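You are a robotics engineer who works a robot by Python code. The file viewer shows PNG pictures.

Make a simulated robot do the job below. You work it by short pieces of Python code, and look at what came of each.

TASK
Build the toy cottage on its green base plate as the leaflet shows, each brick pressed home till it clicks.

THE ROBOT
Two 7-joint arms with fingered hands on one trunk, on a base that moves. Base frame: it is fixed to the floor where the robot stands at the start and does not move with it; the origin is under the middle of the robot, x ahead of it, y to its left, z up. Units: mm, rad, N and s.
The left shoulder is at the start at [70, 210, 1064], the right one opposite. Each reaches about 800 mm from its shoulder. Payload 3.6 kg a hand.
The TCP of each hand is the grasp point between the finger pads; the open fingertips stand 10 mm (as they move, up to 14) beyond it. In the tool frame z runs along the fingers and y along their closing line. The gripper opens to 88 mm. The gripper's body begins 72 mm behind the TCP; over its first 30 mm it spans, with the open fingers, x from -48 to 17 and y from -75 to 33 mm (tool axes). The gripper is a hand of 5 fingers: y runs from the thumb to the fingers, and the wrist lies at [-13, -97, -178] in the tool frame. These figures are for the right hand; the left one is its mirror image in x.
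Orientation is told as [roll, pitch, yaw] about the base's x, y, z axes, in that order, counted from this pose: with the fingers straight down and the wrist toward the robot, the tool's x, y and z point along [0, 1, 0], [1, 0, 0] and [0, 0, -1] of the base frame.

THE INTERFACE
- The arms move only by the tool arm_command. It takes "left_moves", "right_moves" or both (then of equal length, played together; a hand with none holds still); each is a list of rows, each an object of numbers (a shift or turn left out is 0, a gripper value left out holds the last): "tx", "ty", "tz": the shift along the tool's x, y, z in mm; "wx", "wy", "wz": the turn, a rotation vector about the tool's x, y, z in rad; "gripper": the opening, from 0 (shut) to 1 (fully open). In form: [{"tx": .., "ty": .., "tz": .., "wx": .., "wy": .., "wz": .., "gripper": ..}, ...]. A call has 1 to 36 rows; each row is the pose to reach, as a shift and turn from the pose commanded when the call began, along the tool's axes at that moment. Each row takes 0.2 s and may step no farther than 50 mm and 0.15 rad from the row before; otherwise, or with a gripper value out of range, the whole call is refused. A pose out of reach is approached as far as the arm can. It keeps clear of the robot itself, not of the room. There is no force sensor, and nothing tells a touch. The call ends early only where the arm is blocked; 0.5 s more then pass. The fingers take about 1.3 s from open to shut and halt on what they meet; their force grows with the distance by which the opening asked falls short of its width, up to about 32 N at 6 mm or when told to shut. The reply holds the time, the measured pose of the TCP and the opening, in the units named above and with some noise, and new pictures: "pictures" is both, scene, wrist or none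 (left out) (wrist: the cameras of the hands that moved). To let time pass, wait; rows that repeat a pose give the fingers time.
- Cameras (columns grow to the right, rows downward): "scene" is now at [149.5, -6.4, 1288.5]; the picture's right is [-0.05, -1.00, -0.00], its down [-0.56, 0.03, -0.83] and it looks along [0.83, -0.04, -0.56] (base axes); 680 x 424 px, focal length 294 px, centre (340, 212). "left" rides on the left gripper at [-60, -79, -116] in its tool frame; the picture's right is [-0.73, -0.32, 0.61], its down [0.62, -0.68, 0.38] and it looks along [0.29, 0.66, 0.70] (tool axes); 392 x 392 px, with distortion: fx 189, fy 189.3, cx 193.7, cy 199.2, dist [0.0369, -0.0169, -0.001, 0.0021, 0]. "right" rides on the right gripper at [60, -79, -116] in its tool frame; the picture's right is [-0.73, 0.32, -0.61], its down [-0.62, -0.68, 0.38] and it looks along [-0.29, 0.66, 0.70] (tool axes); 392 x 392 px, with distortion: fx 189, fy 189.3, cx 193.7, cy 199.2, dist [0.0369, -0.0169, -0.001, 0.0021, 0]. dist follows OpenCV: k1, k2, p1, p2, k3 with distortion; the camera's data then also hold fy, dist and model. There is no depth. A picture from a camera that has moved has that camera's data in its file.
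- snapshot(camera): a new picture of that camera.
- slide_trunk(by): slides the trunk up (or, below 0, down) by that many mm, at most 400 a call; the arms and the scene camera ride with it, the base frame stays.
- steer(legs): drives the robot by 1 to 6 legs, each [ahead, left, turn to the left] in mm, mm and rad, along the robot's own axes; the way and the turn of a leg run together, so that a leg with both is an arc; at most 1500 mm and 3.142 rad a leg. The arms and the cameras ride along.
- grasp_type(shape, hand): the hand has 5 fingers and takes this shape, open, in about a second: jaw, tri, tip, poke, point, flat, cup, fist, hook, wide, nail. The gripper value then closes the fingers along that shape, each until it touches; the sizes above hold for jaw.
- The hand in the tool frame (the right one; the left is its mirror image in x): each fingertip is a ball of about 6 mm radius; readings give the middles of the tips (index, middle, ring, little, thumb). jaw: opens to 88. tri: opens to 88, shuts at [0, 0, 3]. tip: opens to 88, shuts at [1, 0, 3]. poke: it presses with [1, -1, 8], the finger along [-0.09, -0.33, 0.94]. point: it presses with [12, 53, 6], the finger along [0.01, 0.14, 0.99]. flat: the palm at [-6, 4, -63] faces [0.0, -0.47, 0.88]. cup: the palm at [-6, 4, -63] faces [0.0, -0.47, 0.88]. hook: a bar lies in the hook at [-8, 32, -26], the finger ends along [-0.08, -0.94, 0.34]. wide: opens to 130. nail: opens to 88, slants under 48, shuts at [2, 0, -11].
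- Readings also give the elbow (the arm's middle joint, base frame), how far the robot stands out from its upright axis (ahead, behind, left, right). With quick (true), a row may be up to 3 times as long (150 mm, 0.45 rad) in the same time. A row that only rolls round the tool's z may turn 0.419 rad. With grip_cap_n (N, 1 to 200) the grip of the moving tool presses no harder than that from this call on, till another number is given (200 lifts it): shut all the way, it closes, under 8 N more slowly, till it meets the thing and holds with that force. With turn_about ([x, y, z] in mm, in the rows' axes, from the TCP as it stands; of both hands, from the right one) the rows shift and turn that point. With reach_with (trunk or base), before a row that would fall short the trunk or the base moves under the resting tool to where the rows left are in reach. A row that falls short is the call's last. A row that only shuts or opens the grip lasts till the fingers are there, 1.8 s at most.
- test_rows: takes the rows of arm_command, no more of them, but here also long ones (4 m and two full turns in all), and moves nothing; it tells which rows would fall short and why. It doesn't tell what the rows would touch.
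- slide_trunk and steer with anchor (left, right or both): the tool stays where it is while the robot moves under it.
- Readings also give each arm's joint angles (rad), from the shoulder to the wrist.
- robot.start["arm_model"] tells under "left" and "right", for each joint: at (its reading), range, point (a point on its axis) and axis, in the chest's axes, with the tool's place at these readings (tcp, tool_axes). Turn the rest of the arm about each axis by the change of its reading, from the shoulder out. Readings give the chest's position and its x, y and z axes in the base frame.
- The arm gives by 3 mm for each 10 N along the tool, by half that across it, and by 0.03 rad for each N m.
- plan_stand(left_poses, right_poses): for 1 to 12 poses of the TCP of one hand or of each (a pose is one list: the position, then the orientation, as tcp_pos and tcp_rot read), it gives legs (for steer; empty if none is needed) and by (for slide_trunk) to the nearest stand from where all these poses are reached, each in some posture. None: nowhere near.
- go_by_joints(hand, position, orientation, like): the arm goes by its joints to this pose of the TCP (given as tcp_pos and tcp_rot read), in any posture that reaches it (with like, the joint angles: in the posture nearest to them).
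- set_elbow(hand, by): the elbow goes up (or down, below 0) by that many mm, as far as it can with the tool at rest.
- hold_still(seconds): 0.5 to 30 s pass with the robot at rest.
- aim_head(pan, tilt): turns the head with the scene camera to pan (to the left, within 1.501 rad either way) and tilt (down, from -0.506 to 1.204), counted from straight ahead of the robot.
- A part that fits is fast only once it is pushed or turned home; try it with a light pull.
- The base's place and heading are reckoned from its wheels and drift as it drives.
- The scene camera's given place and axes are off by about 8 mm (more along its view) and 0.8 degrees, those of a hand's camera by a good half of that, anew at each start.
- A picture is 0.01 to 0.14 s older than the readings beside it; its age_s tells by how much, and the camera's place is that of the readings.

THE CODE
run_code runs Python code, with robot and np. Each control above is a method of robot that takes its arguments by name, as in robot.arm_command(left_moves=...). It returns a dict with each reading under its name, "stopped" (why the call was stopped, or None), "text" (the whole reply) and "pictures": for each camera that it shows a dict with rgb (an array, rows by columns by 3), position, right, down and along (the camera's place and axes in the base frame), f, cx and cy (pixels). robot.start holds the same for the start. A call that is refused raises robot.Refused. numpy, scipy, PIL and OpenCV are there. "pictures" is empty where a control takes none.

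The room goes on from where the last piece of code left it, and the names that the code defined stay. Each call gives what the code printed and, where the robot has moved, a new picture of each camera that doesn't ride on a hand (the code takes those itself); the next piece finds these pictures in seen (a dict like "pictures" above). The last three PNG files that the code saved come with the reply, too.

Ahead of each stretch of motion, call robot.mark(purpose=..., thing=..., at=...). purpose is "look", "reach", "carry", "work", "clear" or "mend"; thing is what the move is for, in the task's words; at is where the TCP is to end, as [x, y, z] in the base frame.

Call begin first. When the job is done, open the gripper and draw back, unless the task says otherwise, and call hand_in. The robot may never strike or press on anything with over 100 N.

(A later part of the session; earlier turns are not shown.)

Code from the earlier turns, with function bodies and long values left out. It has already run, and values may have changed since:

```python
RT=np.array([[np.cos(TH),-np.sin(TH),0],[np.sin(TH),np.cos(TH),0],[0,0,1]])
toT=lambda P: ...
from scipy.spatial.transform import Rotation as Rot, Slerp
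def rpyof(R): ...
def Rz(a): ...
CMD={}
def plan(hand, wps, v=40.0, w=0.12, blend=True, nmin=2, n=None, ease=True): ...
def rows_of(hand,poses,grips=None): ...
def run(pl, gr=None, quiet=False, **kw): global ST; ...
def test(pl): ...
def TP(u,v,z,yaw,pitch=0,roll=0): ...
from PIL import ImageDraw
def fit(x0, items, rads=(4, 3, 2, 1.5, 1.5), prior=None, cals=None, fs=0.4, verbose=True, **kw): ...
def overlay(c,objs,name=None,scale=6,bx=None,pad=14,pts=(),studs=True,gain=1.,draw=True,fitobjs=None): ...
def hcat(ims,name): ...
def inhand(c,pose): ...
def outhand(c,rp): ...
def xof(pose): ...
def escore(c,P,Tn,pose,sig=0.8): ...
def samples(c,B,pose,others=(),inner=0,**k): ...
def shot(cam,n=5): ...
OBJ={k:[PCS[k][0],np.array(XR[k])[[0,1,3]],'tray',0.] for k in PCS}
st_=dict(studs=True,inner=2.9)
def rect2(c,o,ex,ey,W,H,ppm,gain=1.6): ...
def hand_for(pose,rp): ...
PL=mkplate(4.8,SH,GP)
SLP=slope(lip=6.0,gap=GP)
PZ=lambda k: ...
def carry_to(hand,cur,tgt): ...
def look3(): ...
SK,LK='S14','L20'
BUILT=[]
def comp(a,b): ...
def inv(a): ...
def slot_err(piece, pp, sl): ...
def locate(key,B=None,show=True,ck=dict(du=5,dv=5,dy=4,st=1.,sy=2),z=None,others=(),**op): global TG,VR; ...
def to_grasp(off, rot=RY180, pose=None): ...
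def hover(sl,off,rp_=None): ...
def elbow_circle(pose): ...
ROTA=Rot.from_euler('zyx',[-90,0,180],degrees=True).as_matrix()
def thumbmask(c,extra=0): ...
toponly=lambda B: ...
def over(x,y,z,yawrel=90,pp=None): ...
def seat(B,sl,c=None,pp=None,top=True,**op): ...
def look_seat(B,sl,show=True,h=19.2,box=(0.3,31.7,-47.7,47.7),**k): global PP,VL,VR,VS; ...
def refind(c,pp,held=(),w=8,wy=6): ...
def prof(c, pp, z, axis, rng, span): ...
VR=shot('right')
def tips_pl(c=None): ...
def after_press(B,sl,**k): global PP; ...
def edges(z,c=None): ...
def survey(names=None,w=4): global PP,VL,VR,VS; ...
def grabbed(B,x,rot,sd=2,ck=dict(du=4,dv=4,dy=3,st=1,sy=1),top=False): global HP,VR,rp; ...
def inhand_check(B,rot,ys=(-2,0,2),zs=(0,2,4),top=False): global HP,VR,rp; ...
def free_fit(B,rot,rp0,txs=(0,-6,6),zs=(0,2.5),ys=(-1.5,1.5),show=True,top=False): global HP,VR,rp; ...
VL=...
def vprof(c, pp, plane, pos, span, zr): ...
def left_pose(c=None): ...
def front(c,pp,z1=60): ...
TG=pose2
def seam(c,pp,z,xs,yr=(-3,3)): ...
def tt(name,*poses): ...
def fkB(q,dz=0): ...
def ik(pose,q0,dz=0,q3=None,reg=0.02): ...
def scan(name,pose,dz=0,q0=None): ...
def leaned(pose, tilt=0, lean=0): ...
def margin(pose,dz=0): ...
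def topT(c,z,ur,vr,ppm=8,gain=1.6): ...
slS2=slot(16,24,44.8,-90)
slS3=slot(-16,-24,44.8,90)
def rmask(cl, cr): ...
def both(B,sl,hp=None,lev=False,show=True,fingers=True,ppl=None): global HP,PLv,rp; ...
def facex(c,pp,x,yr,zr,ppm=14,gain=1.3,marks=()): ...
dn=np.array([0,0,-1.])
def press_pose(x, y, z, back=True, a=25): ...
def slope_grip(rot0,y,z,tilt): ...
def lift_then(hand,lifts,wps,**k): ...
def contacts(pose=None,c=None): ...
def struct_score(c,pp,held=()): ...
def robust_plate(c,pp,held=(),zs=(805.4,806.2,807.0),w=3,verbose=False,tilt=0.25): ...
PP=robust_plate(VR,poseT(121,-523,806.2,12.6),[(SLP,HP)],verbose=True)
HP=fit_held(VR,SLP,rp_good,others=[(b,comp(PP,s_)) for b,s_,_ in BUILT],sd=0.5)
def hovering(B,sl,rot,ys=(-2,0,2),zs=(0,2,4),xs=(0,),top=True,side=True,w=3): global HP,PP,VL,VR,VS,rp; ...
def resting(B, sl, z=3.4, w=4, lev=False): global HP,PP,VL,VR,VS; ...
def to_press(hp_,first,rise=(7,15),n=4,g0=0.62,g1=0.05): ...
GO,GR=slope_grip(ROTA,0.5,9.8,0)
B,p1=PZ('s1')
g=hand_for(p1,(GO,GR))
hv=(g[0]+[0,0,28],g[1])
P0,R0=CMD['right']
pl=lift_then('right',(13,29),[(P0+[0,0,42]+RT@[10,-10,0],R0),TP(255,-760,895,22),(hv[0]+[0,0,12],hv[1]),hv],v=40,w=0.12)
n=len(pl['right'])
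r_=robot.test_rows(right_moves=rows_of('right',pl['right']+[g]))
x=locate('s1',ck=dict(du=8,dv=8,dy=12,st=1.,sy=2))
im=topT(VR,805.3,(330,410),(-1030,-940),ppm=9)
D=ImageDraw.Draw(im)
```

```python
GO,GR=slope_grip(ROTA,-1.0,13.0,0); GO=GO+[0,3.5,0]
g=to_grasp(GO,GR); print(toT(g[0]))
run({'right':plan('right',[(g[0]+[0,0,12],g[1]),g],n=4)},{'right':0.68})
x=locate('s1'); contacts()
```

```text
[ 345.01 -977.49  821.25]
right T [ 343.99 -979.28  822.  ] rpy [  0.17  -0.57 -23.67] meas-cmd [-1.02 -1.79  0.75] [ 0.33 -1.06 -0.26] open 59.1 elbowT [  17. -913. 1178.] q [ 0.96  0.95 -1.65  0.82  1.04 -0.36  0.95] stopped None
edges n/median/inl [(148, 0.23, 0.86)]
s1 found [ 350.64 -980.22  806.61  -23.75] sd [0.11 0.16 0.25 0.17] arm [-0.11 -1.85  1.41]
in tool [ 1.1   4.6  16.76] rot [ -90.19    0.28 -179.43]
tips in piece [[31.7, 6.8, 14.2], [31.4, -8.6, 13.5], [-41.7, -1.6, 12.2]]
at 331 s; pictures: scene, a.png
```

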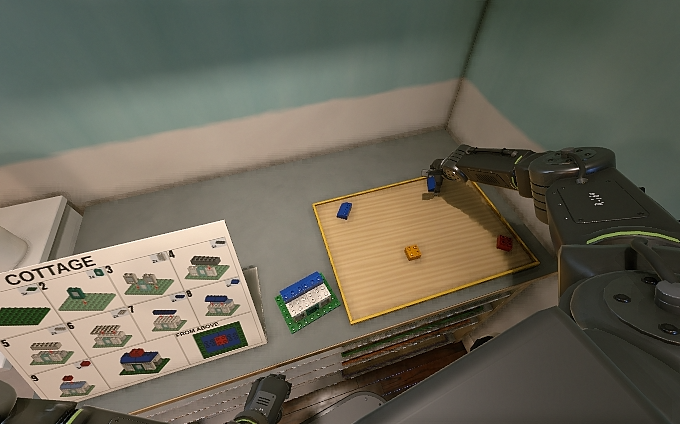

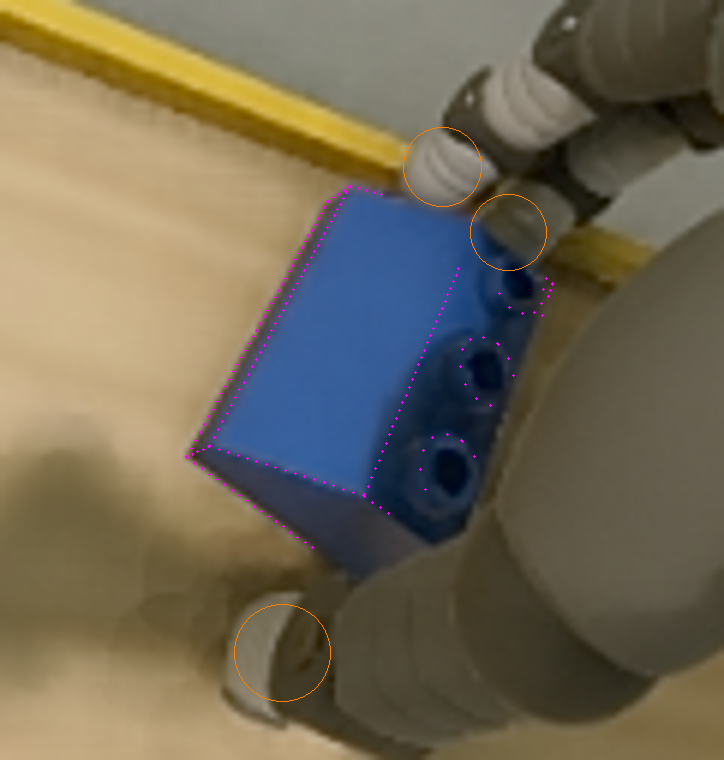

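```python
P0,R0=CMD['right']; sh=R0@[0.6,0.8,0]
ps=[(P0+sh*f+dn*z,R0) for f,z in ((0.5,1.5),(1,3),(1,4.2),(1,4.2),(1,4.2),(1,4.2))]
run({'right':ps},{'right':[0.66,0.63,0.595,0.55,0.49,0.43]},grip_cap_n=10)
x2=x.copy(); x2[:2]+=np.array([-3.4,1.5]); grabbed(SLP,x2,ROTA); contacts(HP)
```

```text
right T [ 347.74 -979.42  822.3 ] rpy [  0.52  -1.26 -23.9 ] meas-cmd [ 1.76 -2.16  5.26] [ 0.37 -1.83 -0.48] open 44.0 elbowT [  18. -914. 1174.] q [ 0.96  0.93 -1.65  0.79  1.04 -0.34  0.95] stopped None
edges n/median/inl [(101, 0.25, 0.84)]
[ 350.48 -981.77  806.52  -27.48]
edges n/median/inl [(99, 0.19, 0.91)]
in-hand change [ 0.   -0.26  0.03] [1.62 0.58 0.05]
in hand [ 1.15  2.49 15.57] [ 3.04 -0.03  3.77] world [ 350.05 -981.48  806.48  -27.49    1.66    0.48] [[7.2, 33.7, 2.9], [-8.2, 31.3, 3.1], [0.8, -23.4, 1.8]]
tips in piece [[30.0, 8.1, 14.3], [28.7, -7.5, 14.0], [-26.5, -2.1, 12.4]]
at 333 s; pictures: scene, a.png
```

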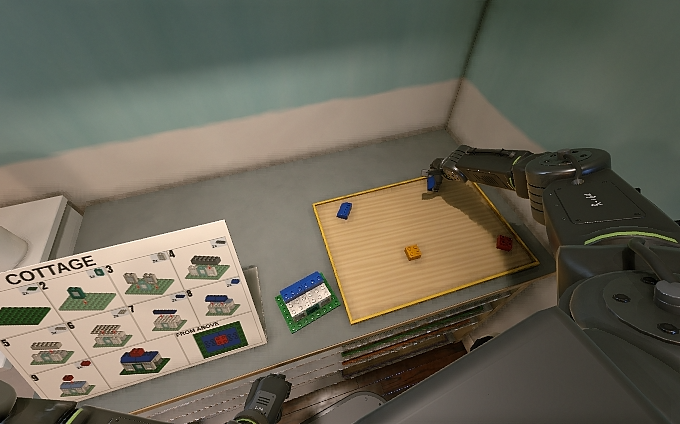

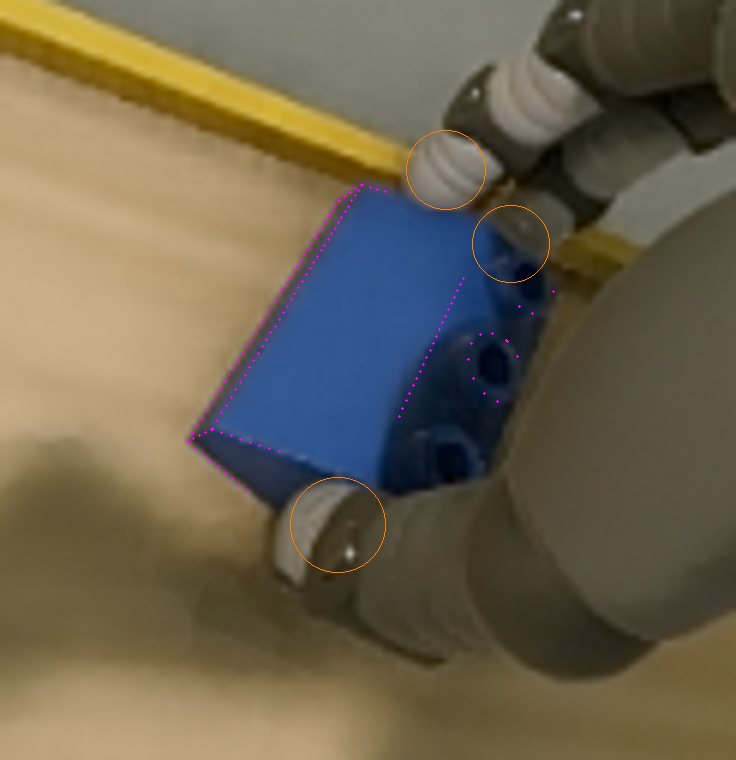

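```python
P0,R0=CMD['right']; away=RT@np.array([-8,1.5,0.]); R1=Rz(np.radians(-2))@R0
robot.mark(purpose='mend',thing='blue slope brick',at=(P0+away).round(1).tolist())
ps=[(P0+[0,0,5.5],R0),(P0+[0,0,5.5]+away,R0),(P0+[0,0,4.5]+away,R0),(P0+[0,0,4.5]+away,R0),(P0+[0,0,0.3]+away,R1)]
run({'right':ps},{'right':[0.43,0.43,0.43,0.62,0.62]},grip_cap_n=10)
OBJ['s1'][1][:]=[342,-980,-26]
x=locate('s1',ck=dict(du=6,dv=6,dy=8,st=1.,sy=2)); contacts()
```

```text
right T [ 337.52 -977.22  815.3 ] rpy [  0.11  -0.17 -25.34] meas-cmd [-0.46 -1.46 -2.04] [ 0.42 -0.68  0.08] open 55.2 elbowT [  10. -919. 1174.] q [ 0.94  0.96 -1.63  0.86  0.94 -0.39  1.07] stopped None
edges n/median/inl [(114, 0.21, 0.82)]
s1 found [ 339.02 -978.49  806.88  -25.12] sd [0.12 0.19 0.3  0.18] arm [-1.05 -2.03 -1.31]
in tool [1.02 2.45 9.9 ] rot [ -89.76    0.18 -179.83]
tips in piece [[31.3, 6.0, 7.1], [31.8, -7.8, 6.6], [-34.8, -2.0, 7.2]]
at 335 s; pictures: scene, a.png
```

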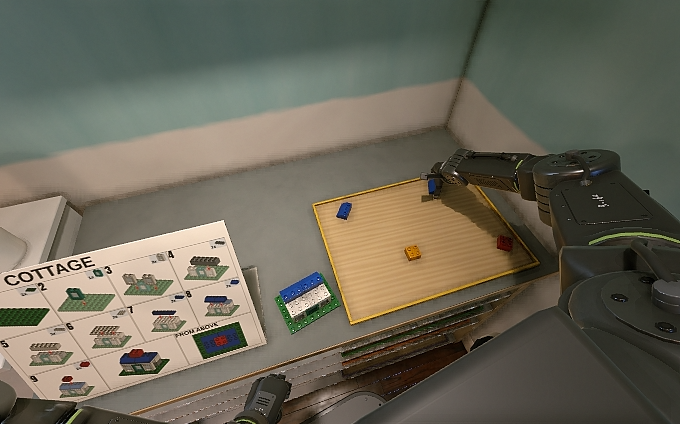

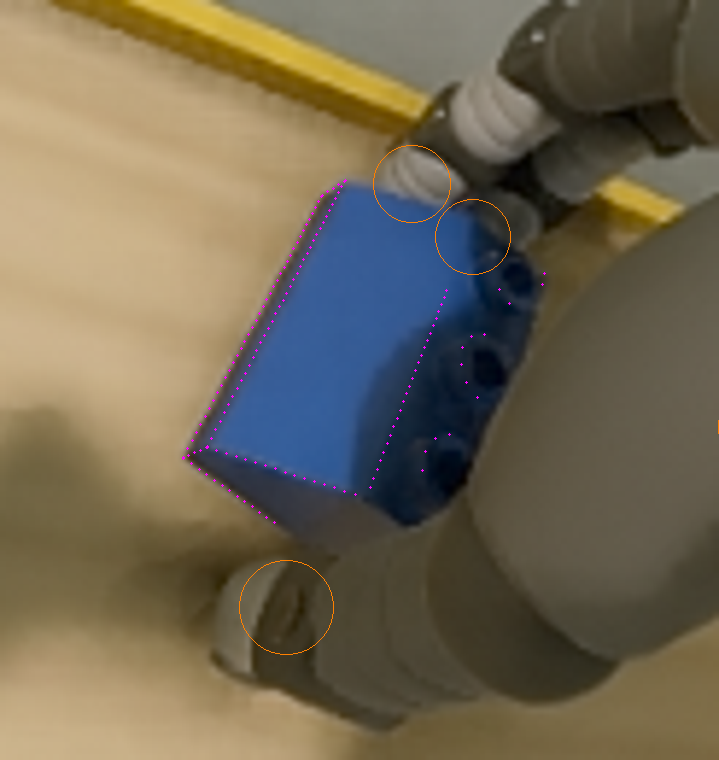

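```python
P0,R0=CMD['right']; g=(P0+[0,0,2.8]+R0@[0.8,1.5,0],R0)
robot.mark(purpose='reach',thing='blue slope brick',at=g[0].round(1).tolist())
run({'right':[g]*4},{'right':[0.6,0.55,0.49,0.43]},grip_cap_n=10)
grabbed(SLP,x,ROTA); contacts(HP)
```

```text
right T [ 338.29 -977.13  818.9 ] rpy [  0.11  -0.17 -25.34] meas-cmd [-1.39 -1.45 -1.23] [ 0.42 -0.68  0.08] open 42.9 elbowT [  11. -918. 1175.] q [ 0.95  0.96 -1.63  0.86  0.95 -0.4   1.06] stopped None
edges n/median/inl [(86, 0.36, 0.76)]
[ 339.76 -977.14  807.16  -24.29]
edges n/median/inl [(83, 0.23, 0.86)]
in-hand change [-0.19  0.03  0.46] [ 1.3   2.71 -0.28]
in hand [ 0.85  0.61 11.66] [ 1.43  2.56 -1.4 ] world [ 339.71 -976.86  806.71  -23.96    1.24    2.74] [[7.3, 28.3, 2.9], [-7.6, 29.2, 3.4], [-0.4, -26.1, 2.1]]
tips in piece [[27.6, 6.2, 9.2], [28.2, -8.8, 9.4], [-27.0, -0.2, 8.9]]
at 337 s; pictures: scene, a.png
```

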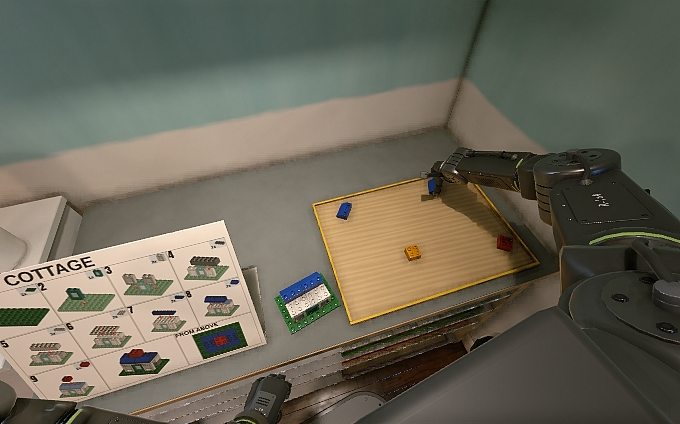

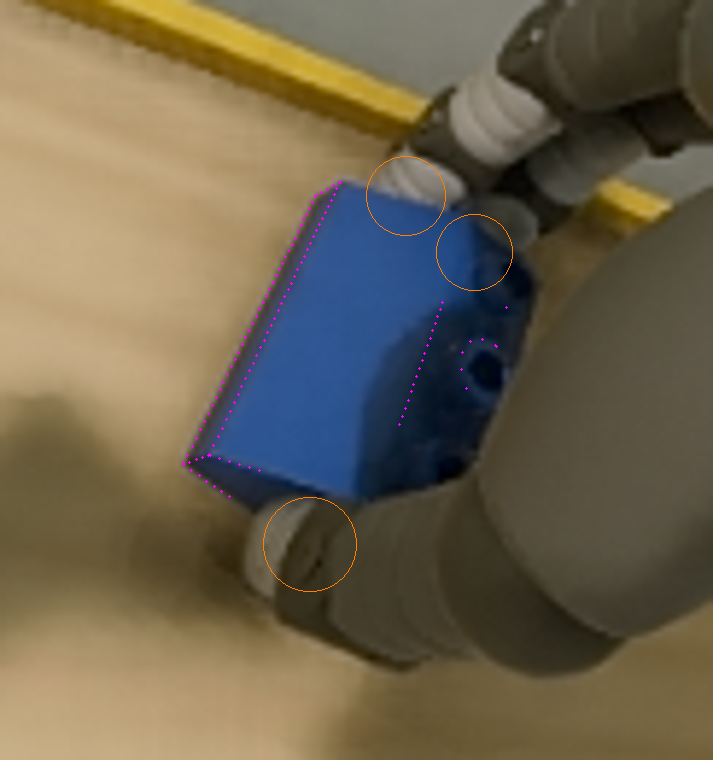

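```python
rp=(np.array([0.9,0.8,12.2]),ROTA)
P0,R0=CMD['right']; off=np.array([1.0,1.5,0.0])@RT.T
h=hover(slS3,(-3,0,11)); h=(h[0]+off,h[1]); h2=(h[0]+[0,0,26]+PP[1]@[-5,-10,0],h[1]); print(toT(h[0]),np.degrees(rpyof(RT.T@h[1])))
mid=TP(190,-730,900,50)
pl={'right':plan('right',[(P0+[0,0,36]+RT@[-6,0,0],R0),mid,h2,h],v=36,w=0.125)}; print(len(pl['right']),[comp(inv(PP),p)[0].round().tolist() for p in pl['right'][-6:]])
r_=test(pl)
if 'every row is in reach' in r_['text']:
    robot.mark(purpose='carry',thing='blue slope brick',at=hover(slS3,(0,0,3.5))[0].round(1).tolist())
    run(pl); e,w_=hovering(SLP,slS3,ROTA,ys=(-1,1),zs=(0,2),top=False); xb=both(SLP,slS3); contacts(HP); tips_pl()
```

```text
[ 109.39 -550.57  875.07] [ -0.07   0.15 102.63]
21 [[-0.0, -123.0, 93.0], [-6.0, -98.0, 93.0], [-12.0, -74.0, 94.0], [-17.0, -50.0, 93.0], [-19.0, -29.0, 82.0], [-17.0, -24.0, 68.0]]
every row is in reach
right fingertips at the last pose, as now bent (base frame): [[793.0, -462.0, 871.0], [801.0, -450.0, 872.0], [838.0, -458.0, 928.0], [842.0, -451.0, 933.0], [843.0, -486.0, 872.0]]
right T [ 108.52 -554.23  874.5 ] rpy [ -0.52  -0.17 102.72] meas-cmd [-0.87 -3.66 -0.57] [ 0.41 -0.37  0.09] open 43.0 elbowT [  62. -881. 1216.] q [ 1.26  0.81 -2.01  1.86  1.67 -0.48 -0.84] stopped None
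3.8870 [ 1.59 -0.15  9.97] [0.65 0.77 0.66]
3.8641 [ 0.46  1.29 12.25] [ 1.44  1.63 -1.14]
3.7550 [ 0.13  2.01 14.59] [ 1.4   4.14 -0.95]
3.0815 [ 0.76 -0.51 11.96] [-3.11 -4.66 -0.99]
plate [ 121.   -523.23  806.79   12.87    0.58   -0.5 ] | arm [-0.75 -3.65 -0.23] [[7.3, 28.3, 2.9], [-7.6, 29.2, 3.4], [-0.4, -26.1, 2.1]]
PIECE-SLOT shift [-4.95 -4.1  13.16] turn [ 0.06 -0.18 -1.03]
BOTH shift [-5.08 -4.34 13.36] turn [-0.39  1.16 -0.62] sd [0.07 0.1  0.04 0.18 0.21 0.21] left plate [ 122.87 -523.79  806.03   12.71   -0.43   -0.41]
in hand [ 1.72 -0.39  9.76]
tips in piece [[28.5, 6.0, 7.2], [29.5, -8.9, 7.3], [-25.8, -2.0, 7.2]]
tcp [-19.53 -28.08  67.95] tips [[-26.6, 0.3, 65.3], [-11.7, 1.1, 65.0], [0.9, -34.5, 123.4], [-19.3, -54.2, 65.5]]
at 343 s; pictures: scene, a.png
```

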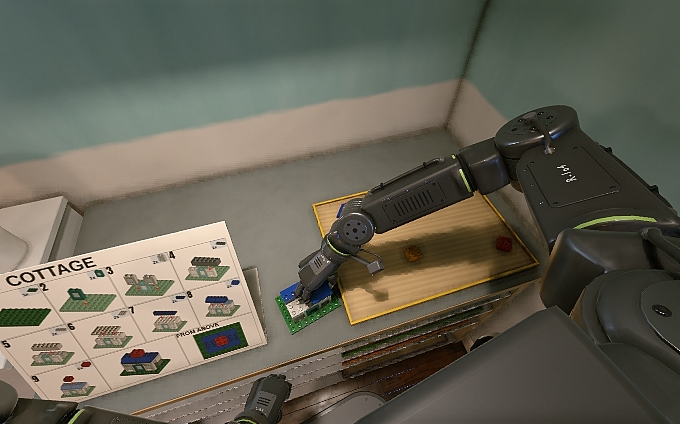

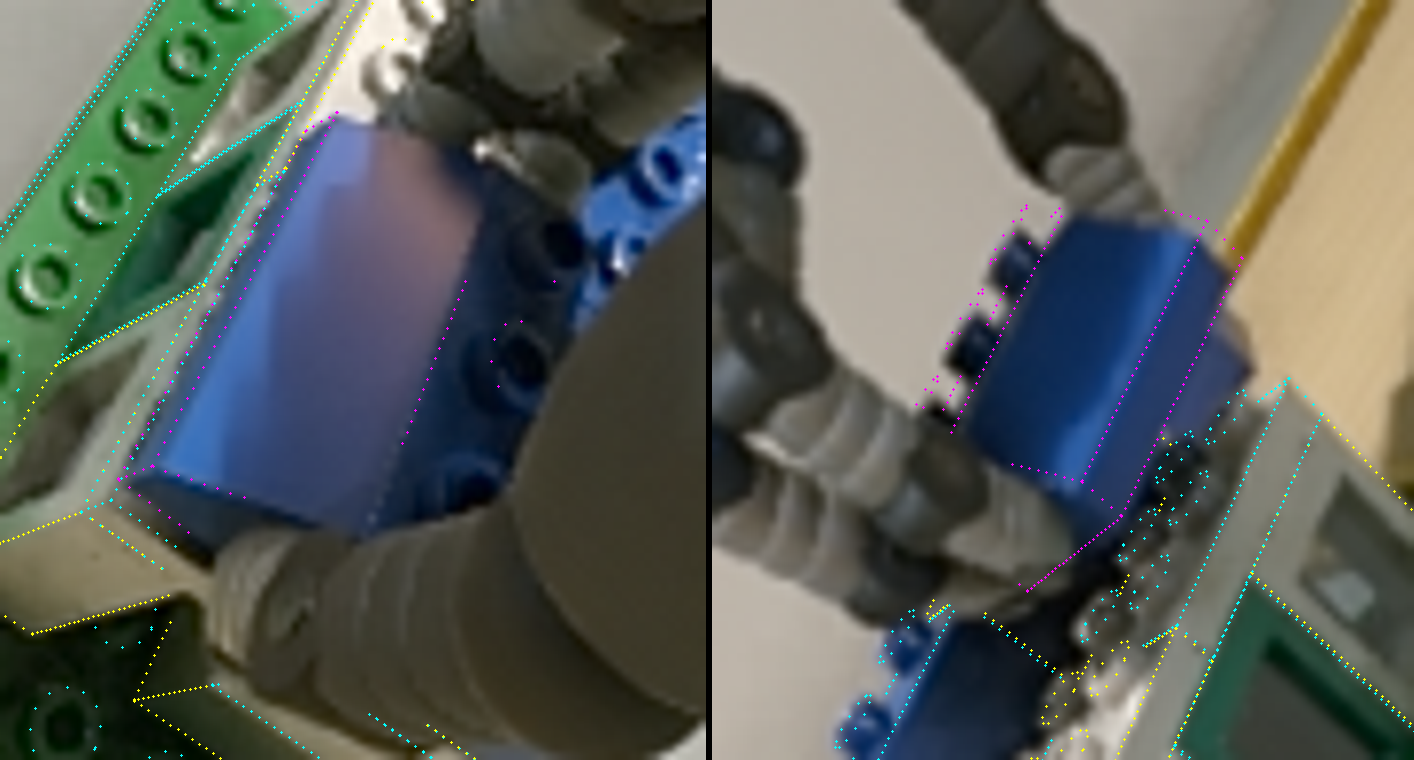

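```python
def both2(B,sl,hp,ts=(-3,-1.5,0,1.5,3),lev=False,fingers=True,show=True):
    global HP,rp,PLv
    VL['mask0']=VL.get('mask0',VL['mask']); VL['mask']=VL['mask0']|(rmask(VL,VR) if fingers else False); VL['m2']=VL['mask']
    PLv=robust_plate(VL,PLv,[(B,hp)],w=2,zs=(806.1,),tilt=0.4)
    ray_=hp[0]-np.array(VR['position']); ray_/=np.linalg.norm(ray_); res=[]
    mk=lambda x,pp:comp(pp,(sl[0]+x[:3],Rot.from_rotvec(x[3:],degrees=True).as_matrix()@sl[1]))
    oth=lambda pp:[(b,comp(pp,s_)) for b,s_,_ in BUILT if s_ is not sl]
    items=lambda x:[(VR,B,mk(x,PP),oth(PP),dict(st_,mask=VR['m2'])),(VL,B,mk(x,PLv),oth(PLv),dict(st_,mask=VL['mask']))]
    for t in ts:
        e0,w0=slot_err((hp[0]+t*ray_,hp[1]),PP,sl); x0=np.r_[e0,w0]
        x=fit(x0,items,rads=(2.,1.5,1.2,1.2),prior=lambda x:0.35*np.r_[(x[:3]-x0[:3])/3,(x[3:5]/0.05 if lev else (x[3:5]-x0[3:5])/1.5),(x[5]-x0[5])/2],verbose=False)
        sc=[escore(c,*samples(c,b,p,o_,**op),p) for c,b,p,o_,op in items(x)]; res.append((sum(sc),x,sc))
    res.sort(key=lambda r:-r[0])
    for s_,x,sc in res[:3]: print('   ',x,np.round(sc,3))
    x=res[0][1]; HP=mk(x,PP); rp=inhand(VR,HP); print('BOTH shift',x[:3],'turn',x[3:],'left plate',xof(PLv),'in hand',rp[0])
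    if show: hcat([overlay(VR,[(B,HP),(PL,PP)]+oth(PP),None,760,gain=1.5,pad=14,fitobjs=[(B,HP)]),overlay(VL,[(B,mk(x,PLv)),(PL,PLv)]+oth(PLv),None,760,gain=1.4,pad=22,fitobjs=[(B,mk(x,PLv))])],'a.png')
    return x
rp=(np.array([0.6,1.2,12.2]),ROTA); HP=outhand(VR,rp)
PP=robust_plate(VR,PP,[(SLP,HP)],tilt=0.1,verbose=True)
xb=both2(SLP,slS3,HP); contacts(HP); tips_pl()
```

```text
3.304 [ 121.02 -523.21  806.8    12.87    0.52   -0.44]
3.305 [ 121.02 -523.21  806.81   12.86    0.52   -0.44]
3.304 [ 121.02 -523.21  806.81   12.87    0.52   -0.44]
    [-4.58 -3.82 12.93 -1.11  1.82  0.26] [3.9  3.71]
    [-5.02 -4.22 13.35 -0.25  1.13 -0.57] [3.97 3.24]
    [-5.02 -4.22 13.34 -0.22  1.08 -0.58] [3.97 3.24]
BOTH shift [-4.58 -3.82 12.93] turn [-1.11  1.82  0.26] left plate [ 122.9  -523.81  806.03   12.69   -0.45   -0.43] in hand [ 1.28  0.08 10.24]
tips in piece [[28.0, 6.1, 7.9], [28.8, -8.8, 8.1], [-26.4, -1.0, 7.4]]
tcp [-19.47 -28.03  67.99] tips [[-26.5, 0.3, 65.3], [-11.6, 1.2, 65.0], [1.0, -34.4, 123.4], [-19.2, -54.1, 65.6]]
at 343 s; pictures: a.png
```

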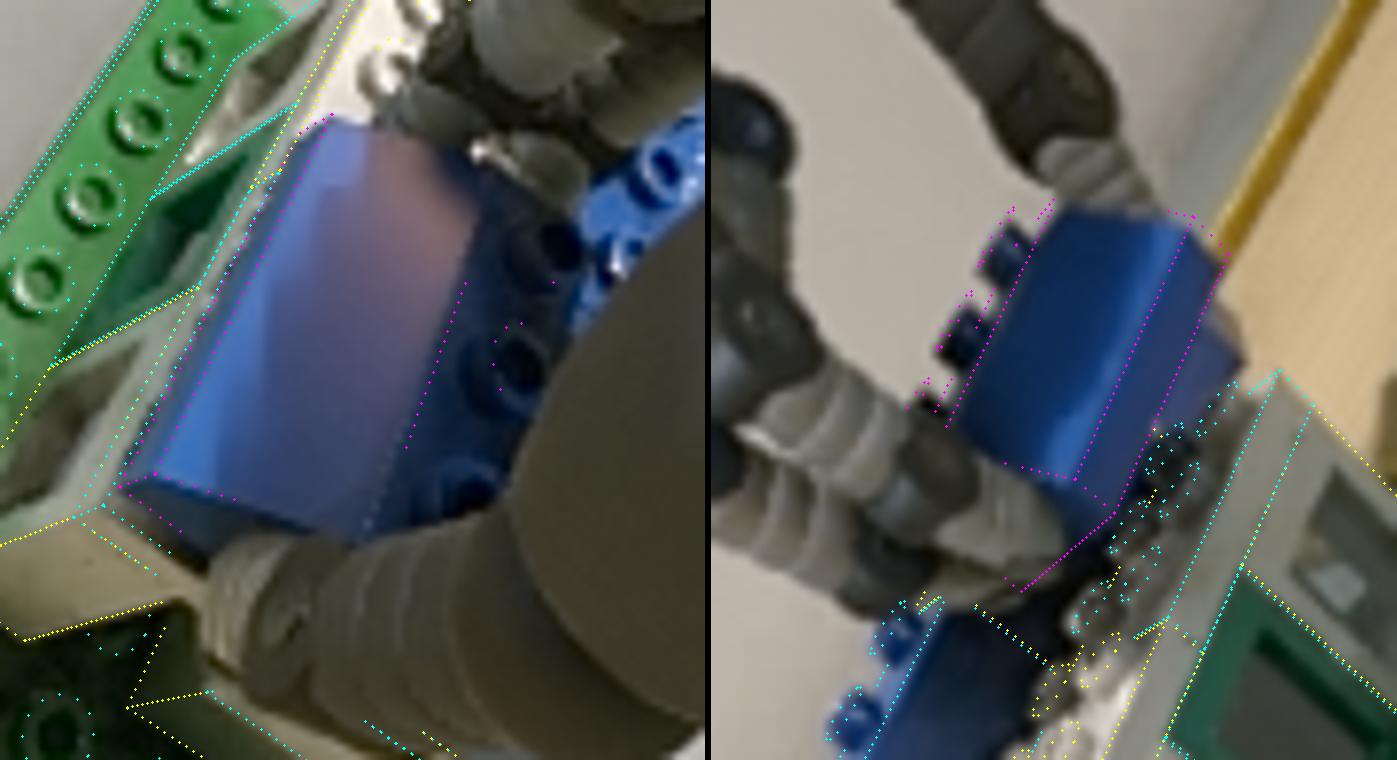

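```python
HP=comp(PP,(slS3[0]+[-4.1,-3.0,12.0],Rot.from_rotvec([-0.5,1.0,0],degrees=True).as_matrix()@slS3[1])); rp=inhand(VR,HP); print(rp[0])
g=carry_to('right',HP,comp(PP,(slS3[0]+[-0.8,0,6],slS3[1])))
run({'right':plan('right',[g],n=3)})
VR,VS,VL=look3(); VR['mask']=VR['m2']=VR['mask']|VR['m2']; HP=outhand(VR,rp)
PP=robust_plate(VR,PP,[(SLP,HP)],tilt=0.1); print(xof(PP),slot_err(HP,PP,slS3))
xb=both2(SLP,slS3,HP); contacts(HP); tips_pl()
```

```text
[ 0.81  0.9  11.19]
right T [ 110.62 -549.17  868.6 ] rpy [ -1.38  -0.57 102.61] meas-cmd [-1.11 -2.06 -0.47] [ 0.28 -0.26 -0.03] open 42.4 elbowT [  68. -874. 1212.] q [ 1.25  0.79 -2.01  1.85  1.64 -0.46 -0.83] stopped None
[ 120.74 -522.58  806.38   12.93    0.31   -0.23] (array([-0.8 ,  2.72,  6.88]), array([-0.37,  0.14,  0.04]))
    [-1.29  1.6   7.63  0.12  0.12 -0.43] [3.73 3.73]
    [-1.3   1.68  7.65  0.23  0.06 -0.3 ] [3.71 3.73]
    [-1.31  1.65  7.67  0.27  0.04 -0.33] [3.71 3.7 ]
BOTH shift [-1.29  1.6   7.63] turn [ 0.12  0.12 -0.43] left plate [ 123.03 -523.81  806.02   12.7    -0.53   -0.43] in hand [ 1.28 -0.22 10.41]
tips in piece [[28.4, 5.5, 6.9], [28.9, -9.2, 7.4], [-27.4, -0.2, 6.5]]
tcp [-16.33 -22.33  62.88] tips [[-22.6, 6.1, 59.4], [-7.9, 6.4, 59.9], [3.0, -26.8, 118.3], [-17.3, -49.8, 58.9]]
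at 344 s; pictures: scene, a.png
```

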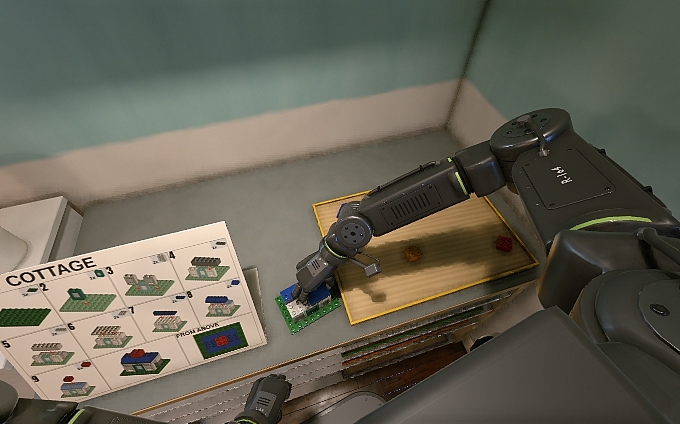

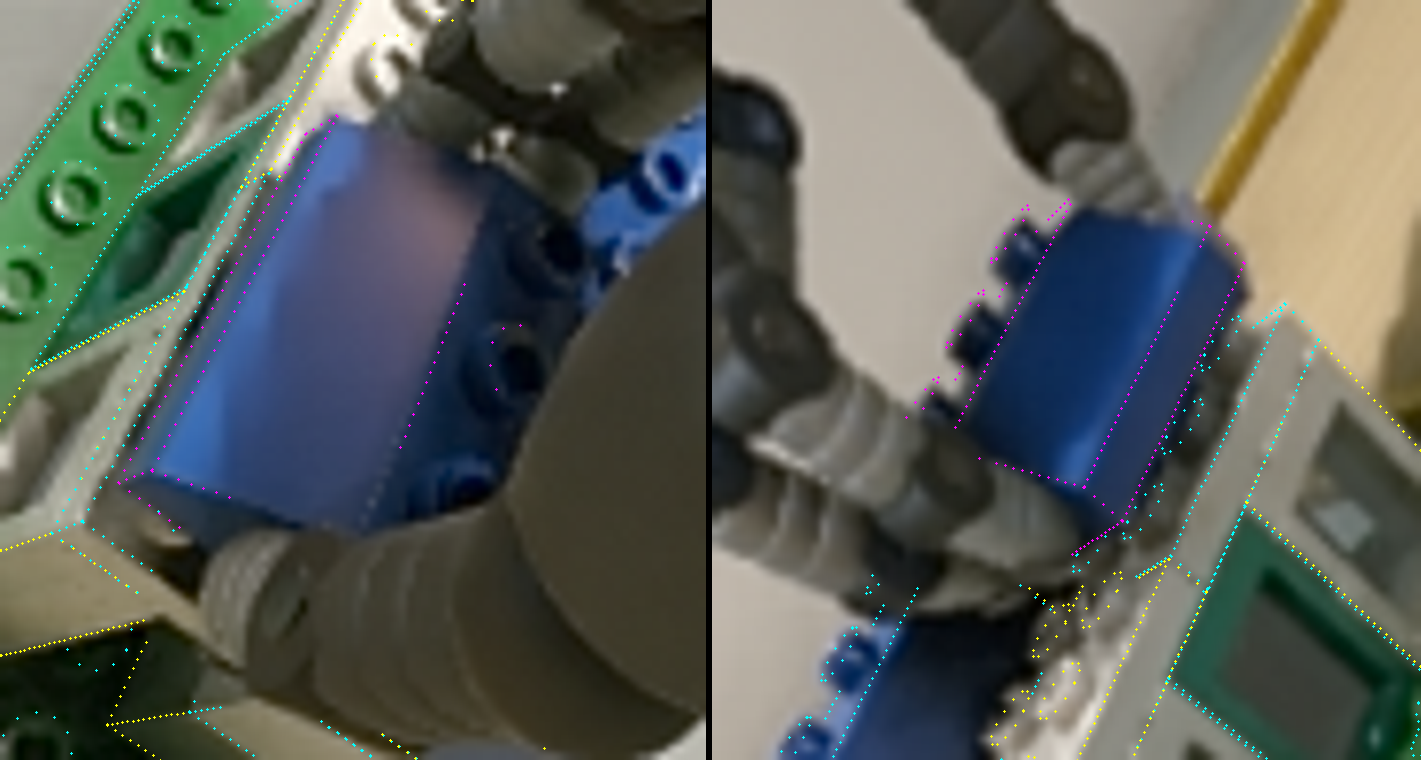

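```python
cR=shot('right',12); cL=shot('left',12); cL['key']=LK
mk_=[(-47.7,-0.3,38.4,44.8),(-47.7,-0.3,51.6,57.6)]
a=facex(cL,PLv,-31.7,(-58,12),(28,84),ppm=10,gain=1.8,marks=mk_)
def facey(c,pp,y,xr,zr,ppm=14,gain=1.3,marks=()):
    o=pp[0]+pp[1]@np.array([xr[0],y,zr[1]]); im=rect2(c,o,pp[1][:,0],-pp[1][:,2],xr[1]-xr[0],zr[1]-zr[0],ppm,gain); D=ImageDraw.Draw(im)
    for x0,x1,z0,z1 in marks:
        for x_,z in [(x_,z) for x_ in np.arange(x0,x1+.01,1.) for z in (z0,z1)]+[(x_,z) for z in np.arange(z0,z1+.01,1.) for x_ in (x0,x1)]: D.ellipse([(x_-xr[0])*ppm-1,(zr[1]-z)*ppm-1,(x_-xr[0])*ppm+1,(zr[1]-z)*ppm+1],fill=(255,0,255))
    return im
b=facey(cR,PP,-47.7,(-42,10),(28,84),ppm=10,gain=1.8,marks=[(-31.7,31.7,38.4,44.8),(-31.7,-0.3,51.6,57.6)])
hcat([a,b],'a.png')
```

```text
at 344 s; pictures: a.png
```

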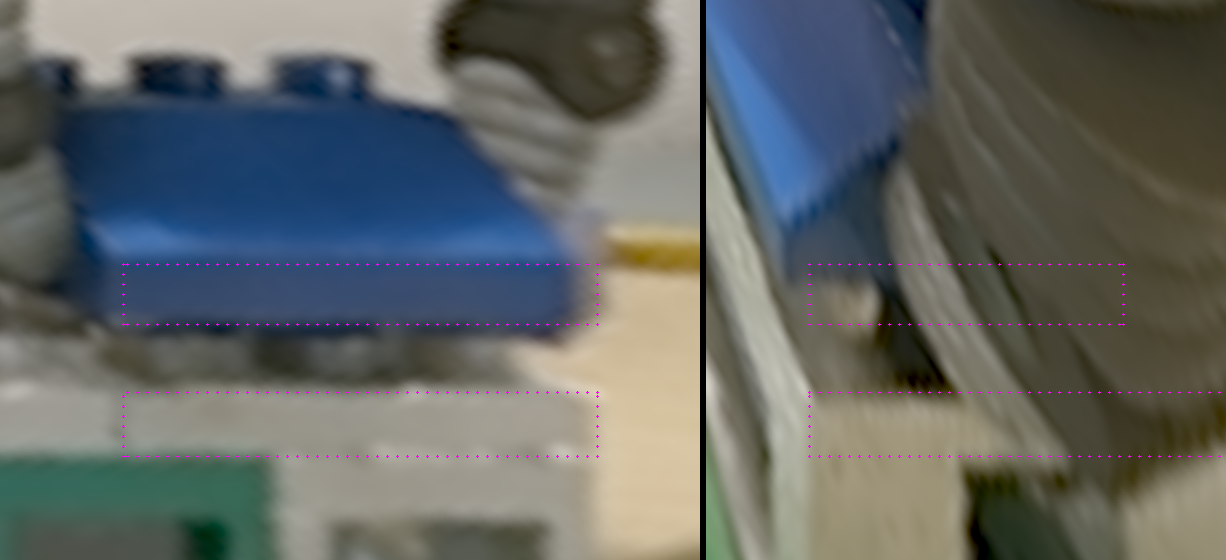

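```python
HP=comp(PP,(slS3[0]+[-1.0,2.3,7.0],Rot.from_rotvec([0,0.1,-0.2],degrees=True).as_matrix()@slS3[1])); rp=inhand(VR,HP); print(rp[0]); rp3=rp
g=carry_to('right',HP,comp(PP,(slS3[0]+[0,-0.2,4.2],slS3[1])))
run({'right':[(g[0]+[0,0,1.5],g[1]),g]})
def front_check(sl,rp_,z):
    global VR,VS,VL,HP,PP,PLv
    VR=shot('right',10); VR['mask']=VR['m2']=VR['mask']|thumbmask(VR,1); VL=shot('left',10); VL['key']=LK; HP=outhand(VR,rp_)
    PP=robust_plate(VR,PP,[(SLP,HP)],tilt=0.1); e,w_=slot_err(HP,PP,sl); print('plate',xof(PP),'by in-hand pose',e,w_)
    xb=both2(SLP,sl,HP,show=False); y=sl[0][1]
    a=facex(VL,PLv,-31.7,(y-36,y+36),(28,84),ppm=10,gain=1.8,marks=[(y-23.7,y+23.7,38.4,44.8),(y-23.7,y+23.7,44.8+z,50.8+z)])
    q=comp(PP,(sl[0]+[0,0,z],sl[1])); hcat([a,overlay(VR,[(SLP,q),(PL,PP)]+[(b,comp(PP,s_)) for b,s_,_ in BUILT],None,760,gain=1.6,pad=14,fitobjs=[(SLP,q)])],'a.png'); tips_pl()
front_check(slS3,rp3,4.0)
```

```text
[ 1.01  0.48 11.06]
right T [ 114.81 -550.15  865.3 ] rpy [ -1.49  -0.52 102.61] meas-cmd [ 1.57 -0.82 -0.98] [ 0.22 -0.28 -0.23] open 42.3 elbowT [  62. -871. 1208.] q [ 1.24  0.79 -2.    1.83  1.67 -0.46 -0.87] stopped None
plate [ 123.09 -522.39  807.33   13.51    0.3    -0.35] by in-hand pose [-0.03  0.02  3.61] [ 0.13  0.01 -0.76]
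    [-0.31 -0.48  4.23  0.83  0.55 -0.65] [3.94 3.87]
    [-0.33 -0.64  4.26  0.5   0.58 -0.76] [3.93 3.84]
    [-0.32 -0.7   4.29  0.44  0.51 -0.84] [3.92 3.82]
BOTH shift [-0.31 -0.48  4.23] turn [ 0.83  0.55 -0.65] left plate [ 124.3  -523.73  806.38   13.26   -0.67   -0.65] in hand [ 1.27 -0.02 10.43]
tcp [-15.38 -24.65  59.49] tips [[-21.3, 3.8, 56.0], [-6.6, 4.0, 56.6], [3.8, -29.4, 115.0], [-16.6, -52.1, 55.4]]
at 344 s; pictures: scene, a.png
```

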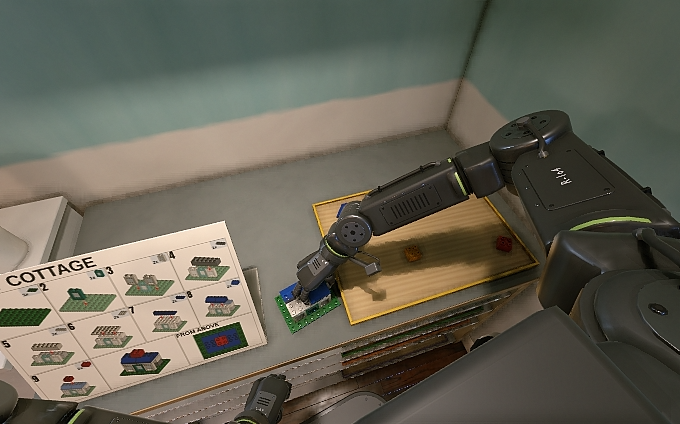

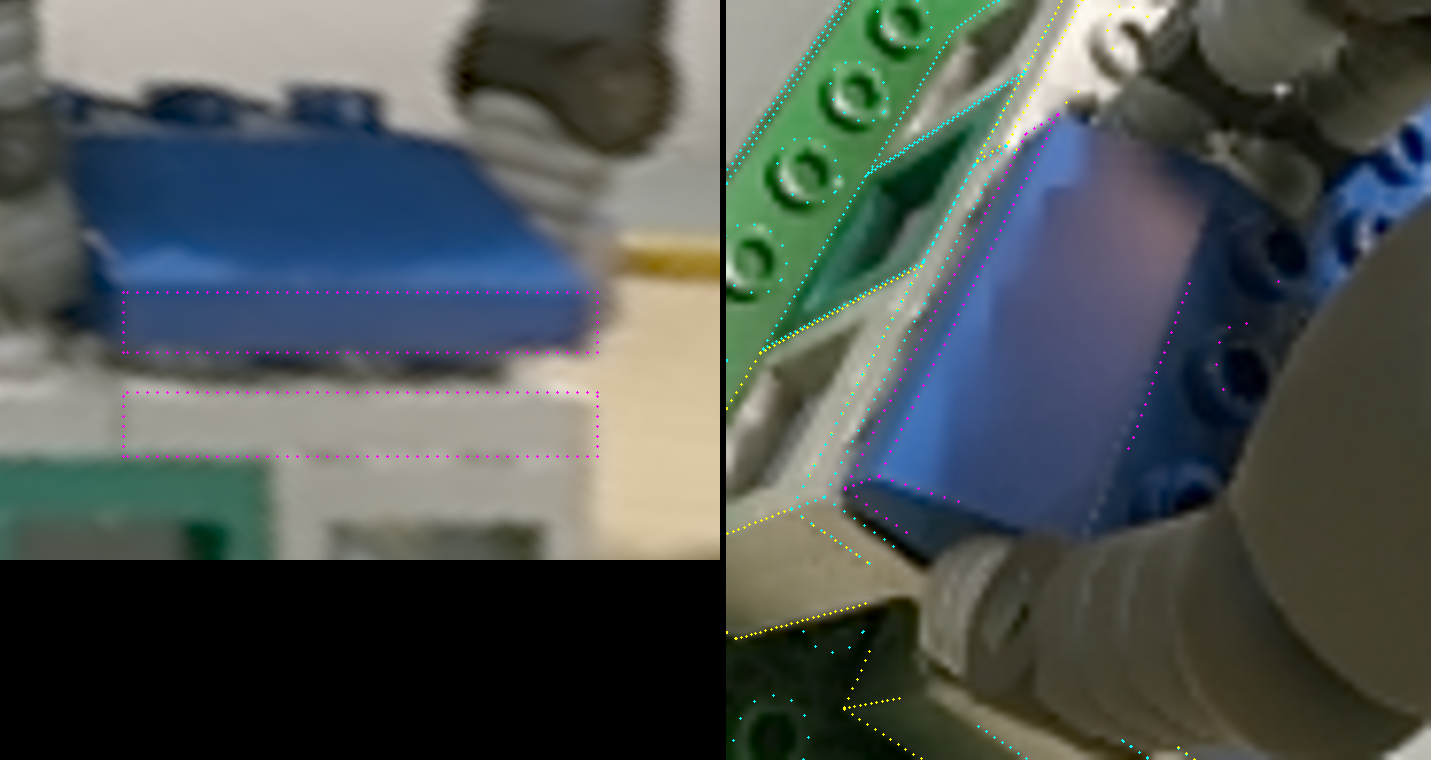

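```python
P0,R0=CMD['right']; offs=np.array([0.5,2.0,0.3])@RT.T; R1=Rz(np.radians(0.6))@R0; b_=PP[1]@[-0.4,0,0]
hp_=press_pose(-13.5,-24,81,back=False)
robot.mark(purpose='work',thing='blue slope brick',at=(P0+dn*2).round(1).tolist())
first=[((P0+dn*2+b_,R1),0.43),((P0+dn*5+b_,R1),0.43),((P0+dn*5+b_,R1),0.43),((P0+dn*2+b_,R1),0.6),((P0+b_,R1),0.62)]
ps,gs=to_press(hp_,first,rise=(11,23),g0=0.62); print([(p-P0).round(1).tolist() for p,_ in ps],np.round(gs,2))
r_=test({'right':ps})
if 'every row is in reach' in r_['text']:
    run({'right':ps},{'right':gs},grip_cap_n=10)
    xb=resting(SLP,slS3,z=2.8)
```

```text
[[-0.2, -0.3, -2.0], [-0.2, -0.3, -5.0], [-0.2, -0.3, -5.0], [-0.2, -0.3, -2.0], [-0.2, -0.3, 0.0], [0.0, 0.0, 11.0], [0.0, 0.0, 23.0], [-0.2, 0.2, 25.6], [-0.3, 0.5, 25.6], [-0.5, 0.7, 25.6], [-0.6, 1.0, 25.6]] [0.43 0.43 0.43 0.6  0.62 0.62 0.62 0.46 0.29 0.13 0.05]
every row is in reach
right fingertips at the last pose, as now bent (base frame): [[794.0, -471.0, 888.0], [795.0, -456.0, 888.0], [829.0, -448.0, 947.0], [831.0, -438.0, 951.0], [849.0, -472.0, 888.0]]
right T [ 114.43 -548.67  892.5 ] rpy [ -0.74   0.06 128.33] meas-cmd [ 0.98 -0.46  0.63] [ 0.42 -0.62 -0.18] open 6.9 elbowT [  76. -853. 1208.] q [ 1.26  0.72 -1.89  1.74  1.94 -0.84 -1.39] stopped None
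plate [ 121.88 -521.75  805.25   13.39    0.3     0.09] arm [0.21 0.1  0.19]
level at z 2.8 xy [-0.22 -1.57] yaw -0.12 score 3.473
BOTH shift [-0.21 -2.01  3.68] turn [-1.04 -0.19 -0.41] sd [0.05 0.08 0.04 0.16 0.2  0.15] left plate [ 124.35 -523.71  806.32   13.19   -0.55   -0.55]
in hand [ 2.87 -2.26 37.81]
SEAT dz -2.50 tilt x -4.69 y -0.29 sd [0.31 0.39 0.27] corners [(1, -1, -0.5), (-1, -1, -0.6), (1, 1, -4.4), (-1, 1, -4.5)]
tcp [-15.18 -22.87  86.33] tips [[-24.8, -18.2, 82.1], [-12.3, -10.3, 83.4], [4.9, -19.4, 133.0], [-10.2, -32.8, 82.8]]
at 347 s; pictures: scene, a.png
```

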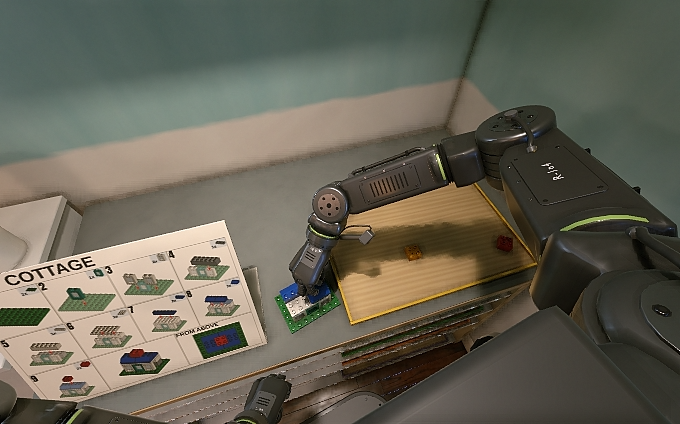

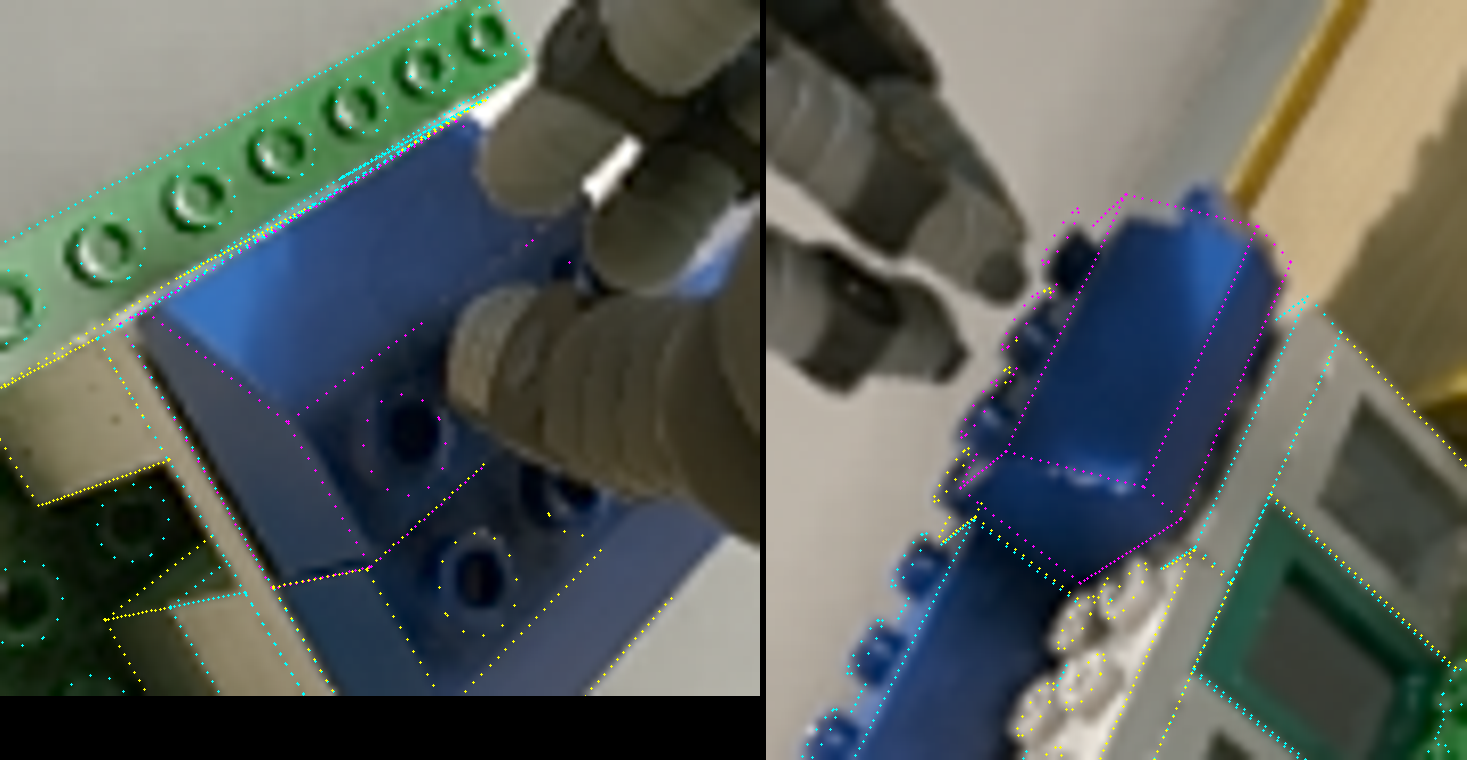

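```python
def two_faces(y,z,endy=-47.7):
    global cR,cL
    cR=shot('right',10); cL=shot('left',10); cL['key']=LK
    a=facex(cL,PLv,-31.7,(y-36,y+36),(28,84),ppm=10,gain=1.8,marks=[(y-23.7,y+23.7,38.4,44.8),(y-23.7,y+23.7,44.8+z,50.8+z)])
    b=facey(cR,PP,endy,(-38,38),(28,84),ppm=10,gain=1.9,marks=[(-31.7,31.7,38.4,44.8),(-31.7,-0.3,44.8+z,50.8+z),(0.3,16,44.8,64)])
    hcat([a,b],'a.png')
PP=robust_plate(VR,PP,[(SLP,comp(PP,(slS3[0]+[0,0,2.5],slS3[1])))],tilt=0.1,verbose=True); two_faces(-24,2.5); tips_pl()
```

```text
3.527 [ 121.88 -521.76  805.24   13.38    0.27    0.07]
3.528 [ 121.88 -521.75  805.25   13.38    0.27    0.09]
3.530 [ 121.88 -521.75  805.25   13.38    0.27    0.08]
tcp [-15.13 -22.87  86.33] tips [[-24.7, -18.2, 82.1], [-12.2, -10.3, 83.4], [5.0, -19.4, 133.0], [-10.1, -32.8, 82.8]]
at 347 s; pictures: a.png
```

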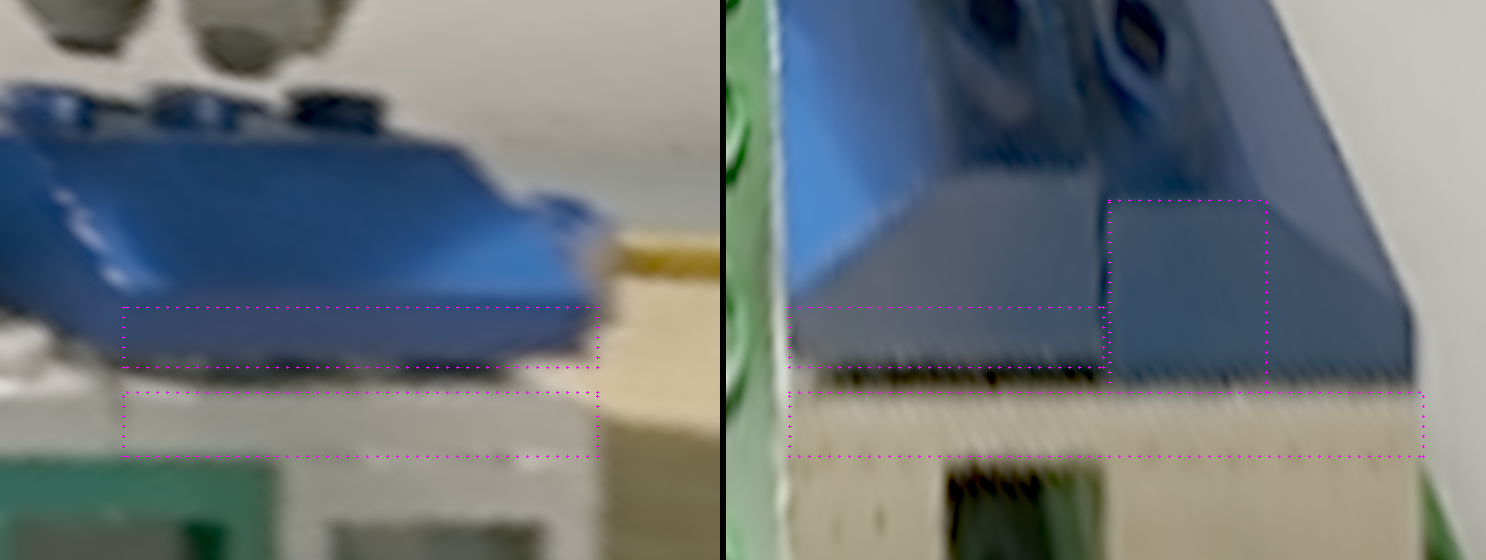

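```python
P0,R0=CMD['right']; d=PP[1]@np.array([-2.6,-2.6,0.])
robot.mark(purpose='work',thing='blue slope brick',at=(P0+d+dn*11).round(1).tolist())
run({'right':[(P0+d*0.9+dn*2.5,R0)]+[(P0+d+dn*z,R0) for z in (7,13,19.5,25)]},{'right':0.04},grip_cap_n=200)
VR,VS,VL=look3(); VR['mask']=VR['m2']=VR['mask']|VR['m2']; BUILT.append((SLP,slS3,'slope3'))
PP=robust_plate(VR,PP,tilt=0.1); VL['mask']=VL['mask']|rmask(VL,VR); PLv=robust_plate(VL,PLv,w=2,zs=(806.1,),tilt=0.4); print(xof(PP),xof(PLv)); two_faces(-24,0); tips_pl()
```

```text
right T [ 111.67 -552.54  879.3 ] rpy [ -0.86   0.52 128.27] meas-cmd [ 0.16 -1.2  12.42] [ 0.13 -0.99 -0.23] open 5.4 elbowT [  80. -855. 1206.] q [ 1.25  0.71 -1.91  1.71  1.94 -0.81 -1.42] stopped None
[ 123.5  -522.42  806.07   13.32    0.09    0.13] [ 123.44 -523.05  805.13   13.26   -0.28   -0.18]
tcp [-18.5  -26.13  73.29] tips [[-27.8, -23.2, 70.2], [-15.0, -16.4, 70.9], [2.0, -21.9, 120.8], [-16.3, -33.0, 71.9]]
at 349 s; pictures: scene, a.png
```

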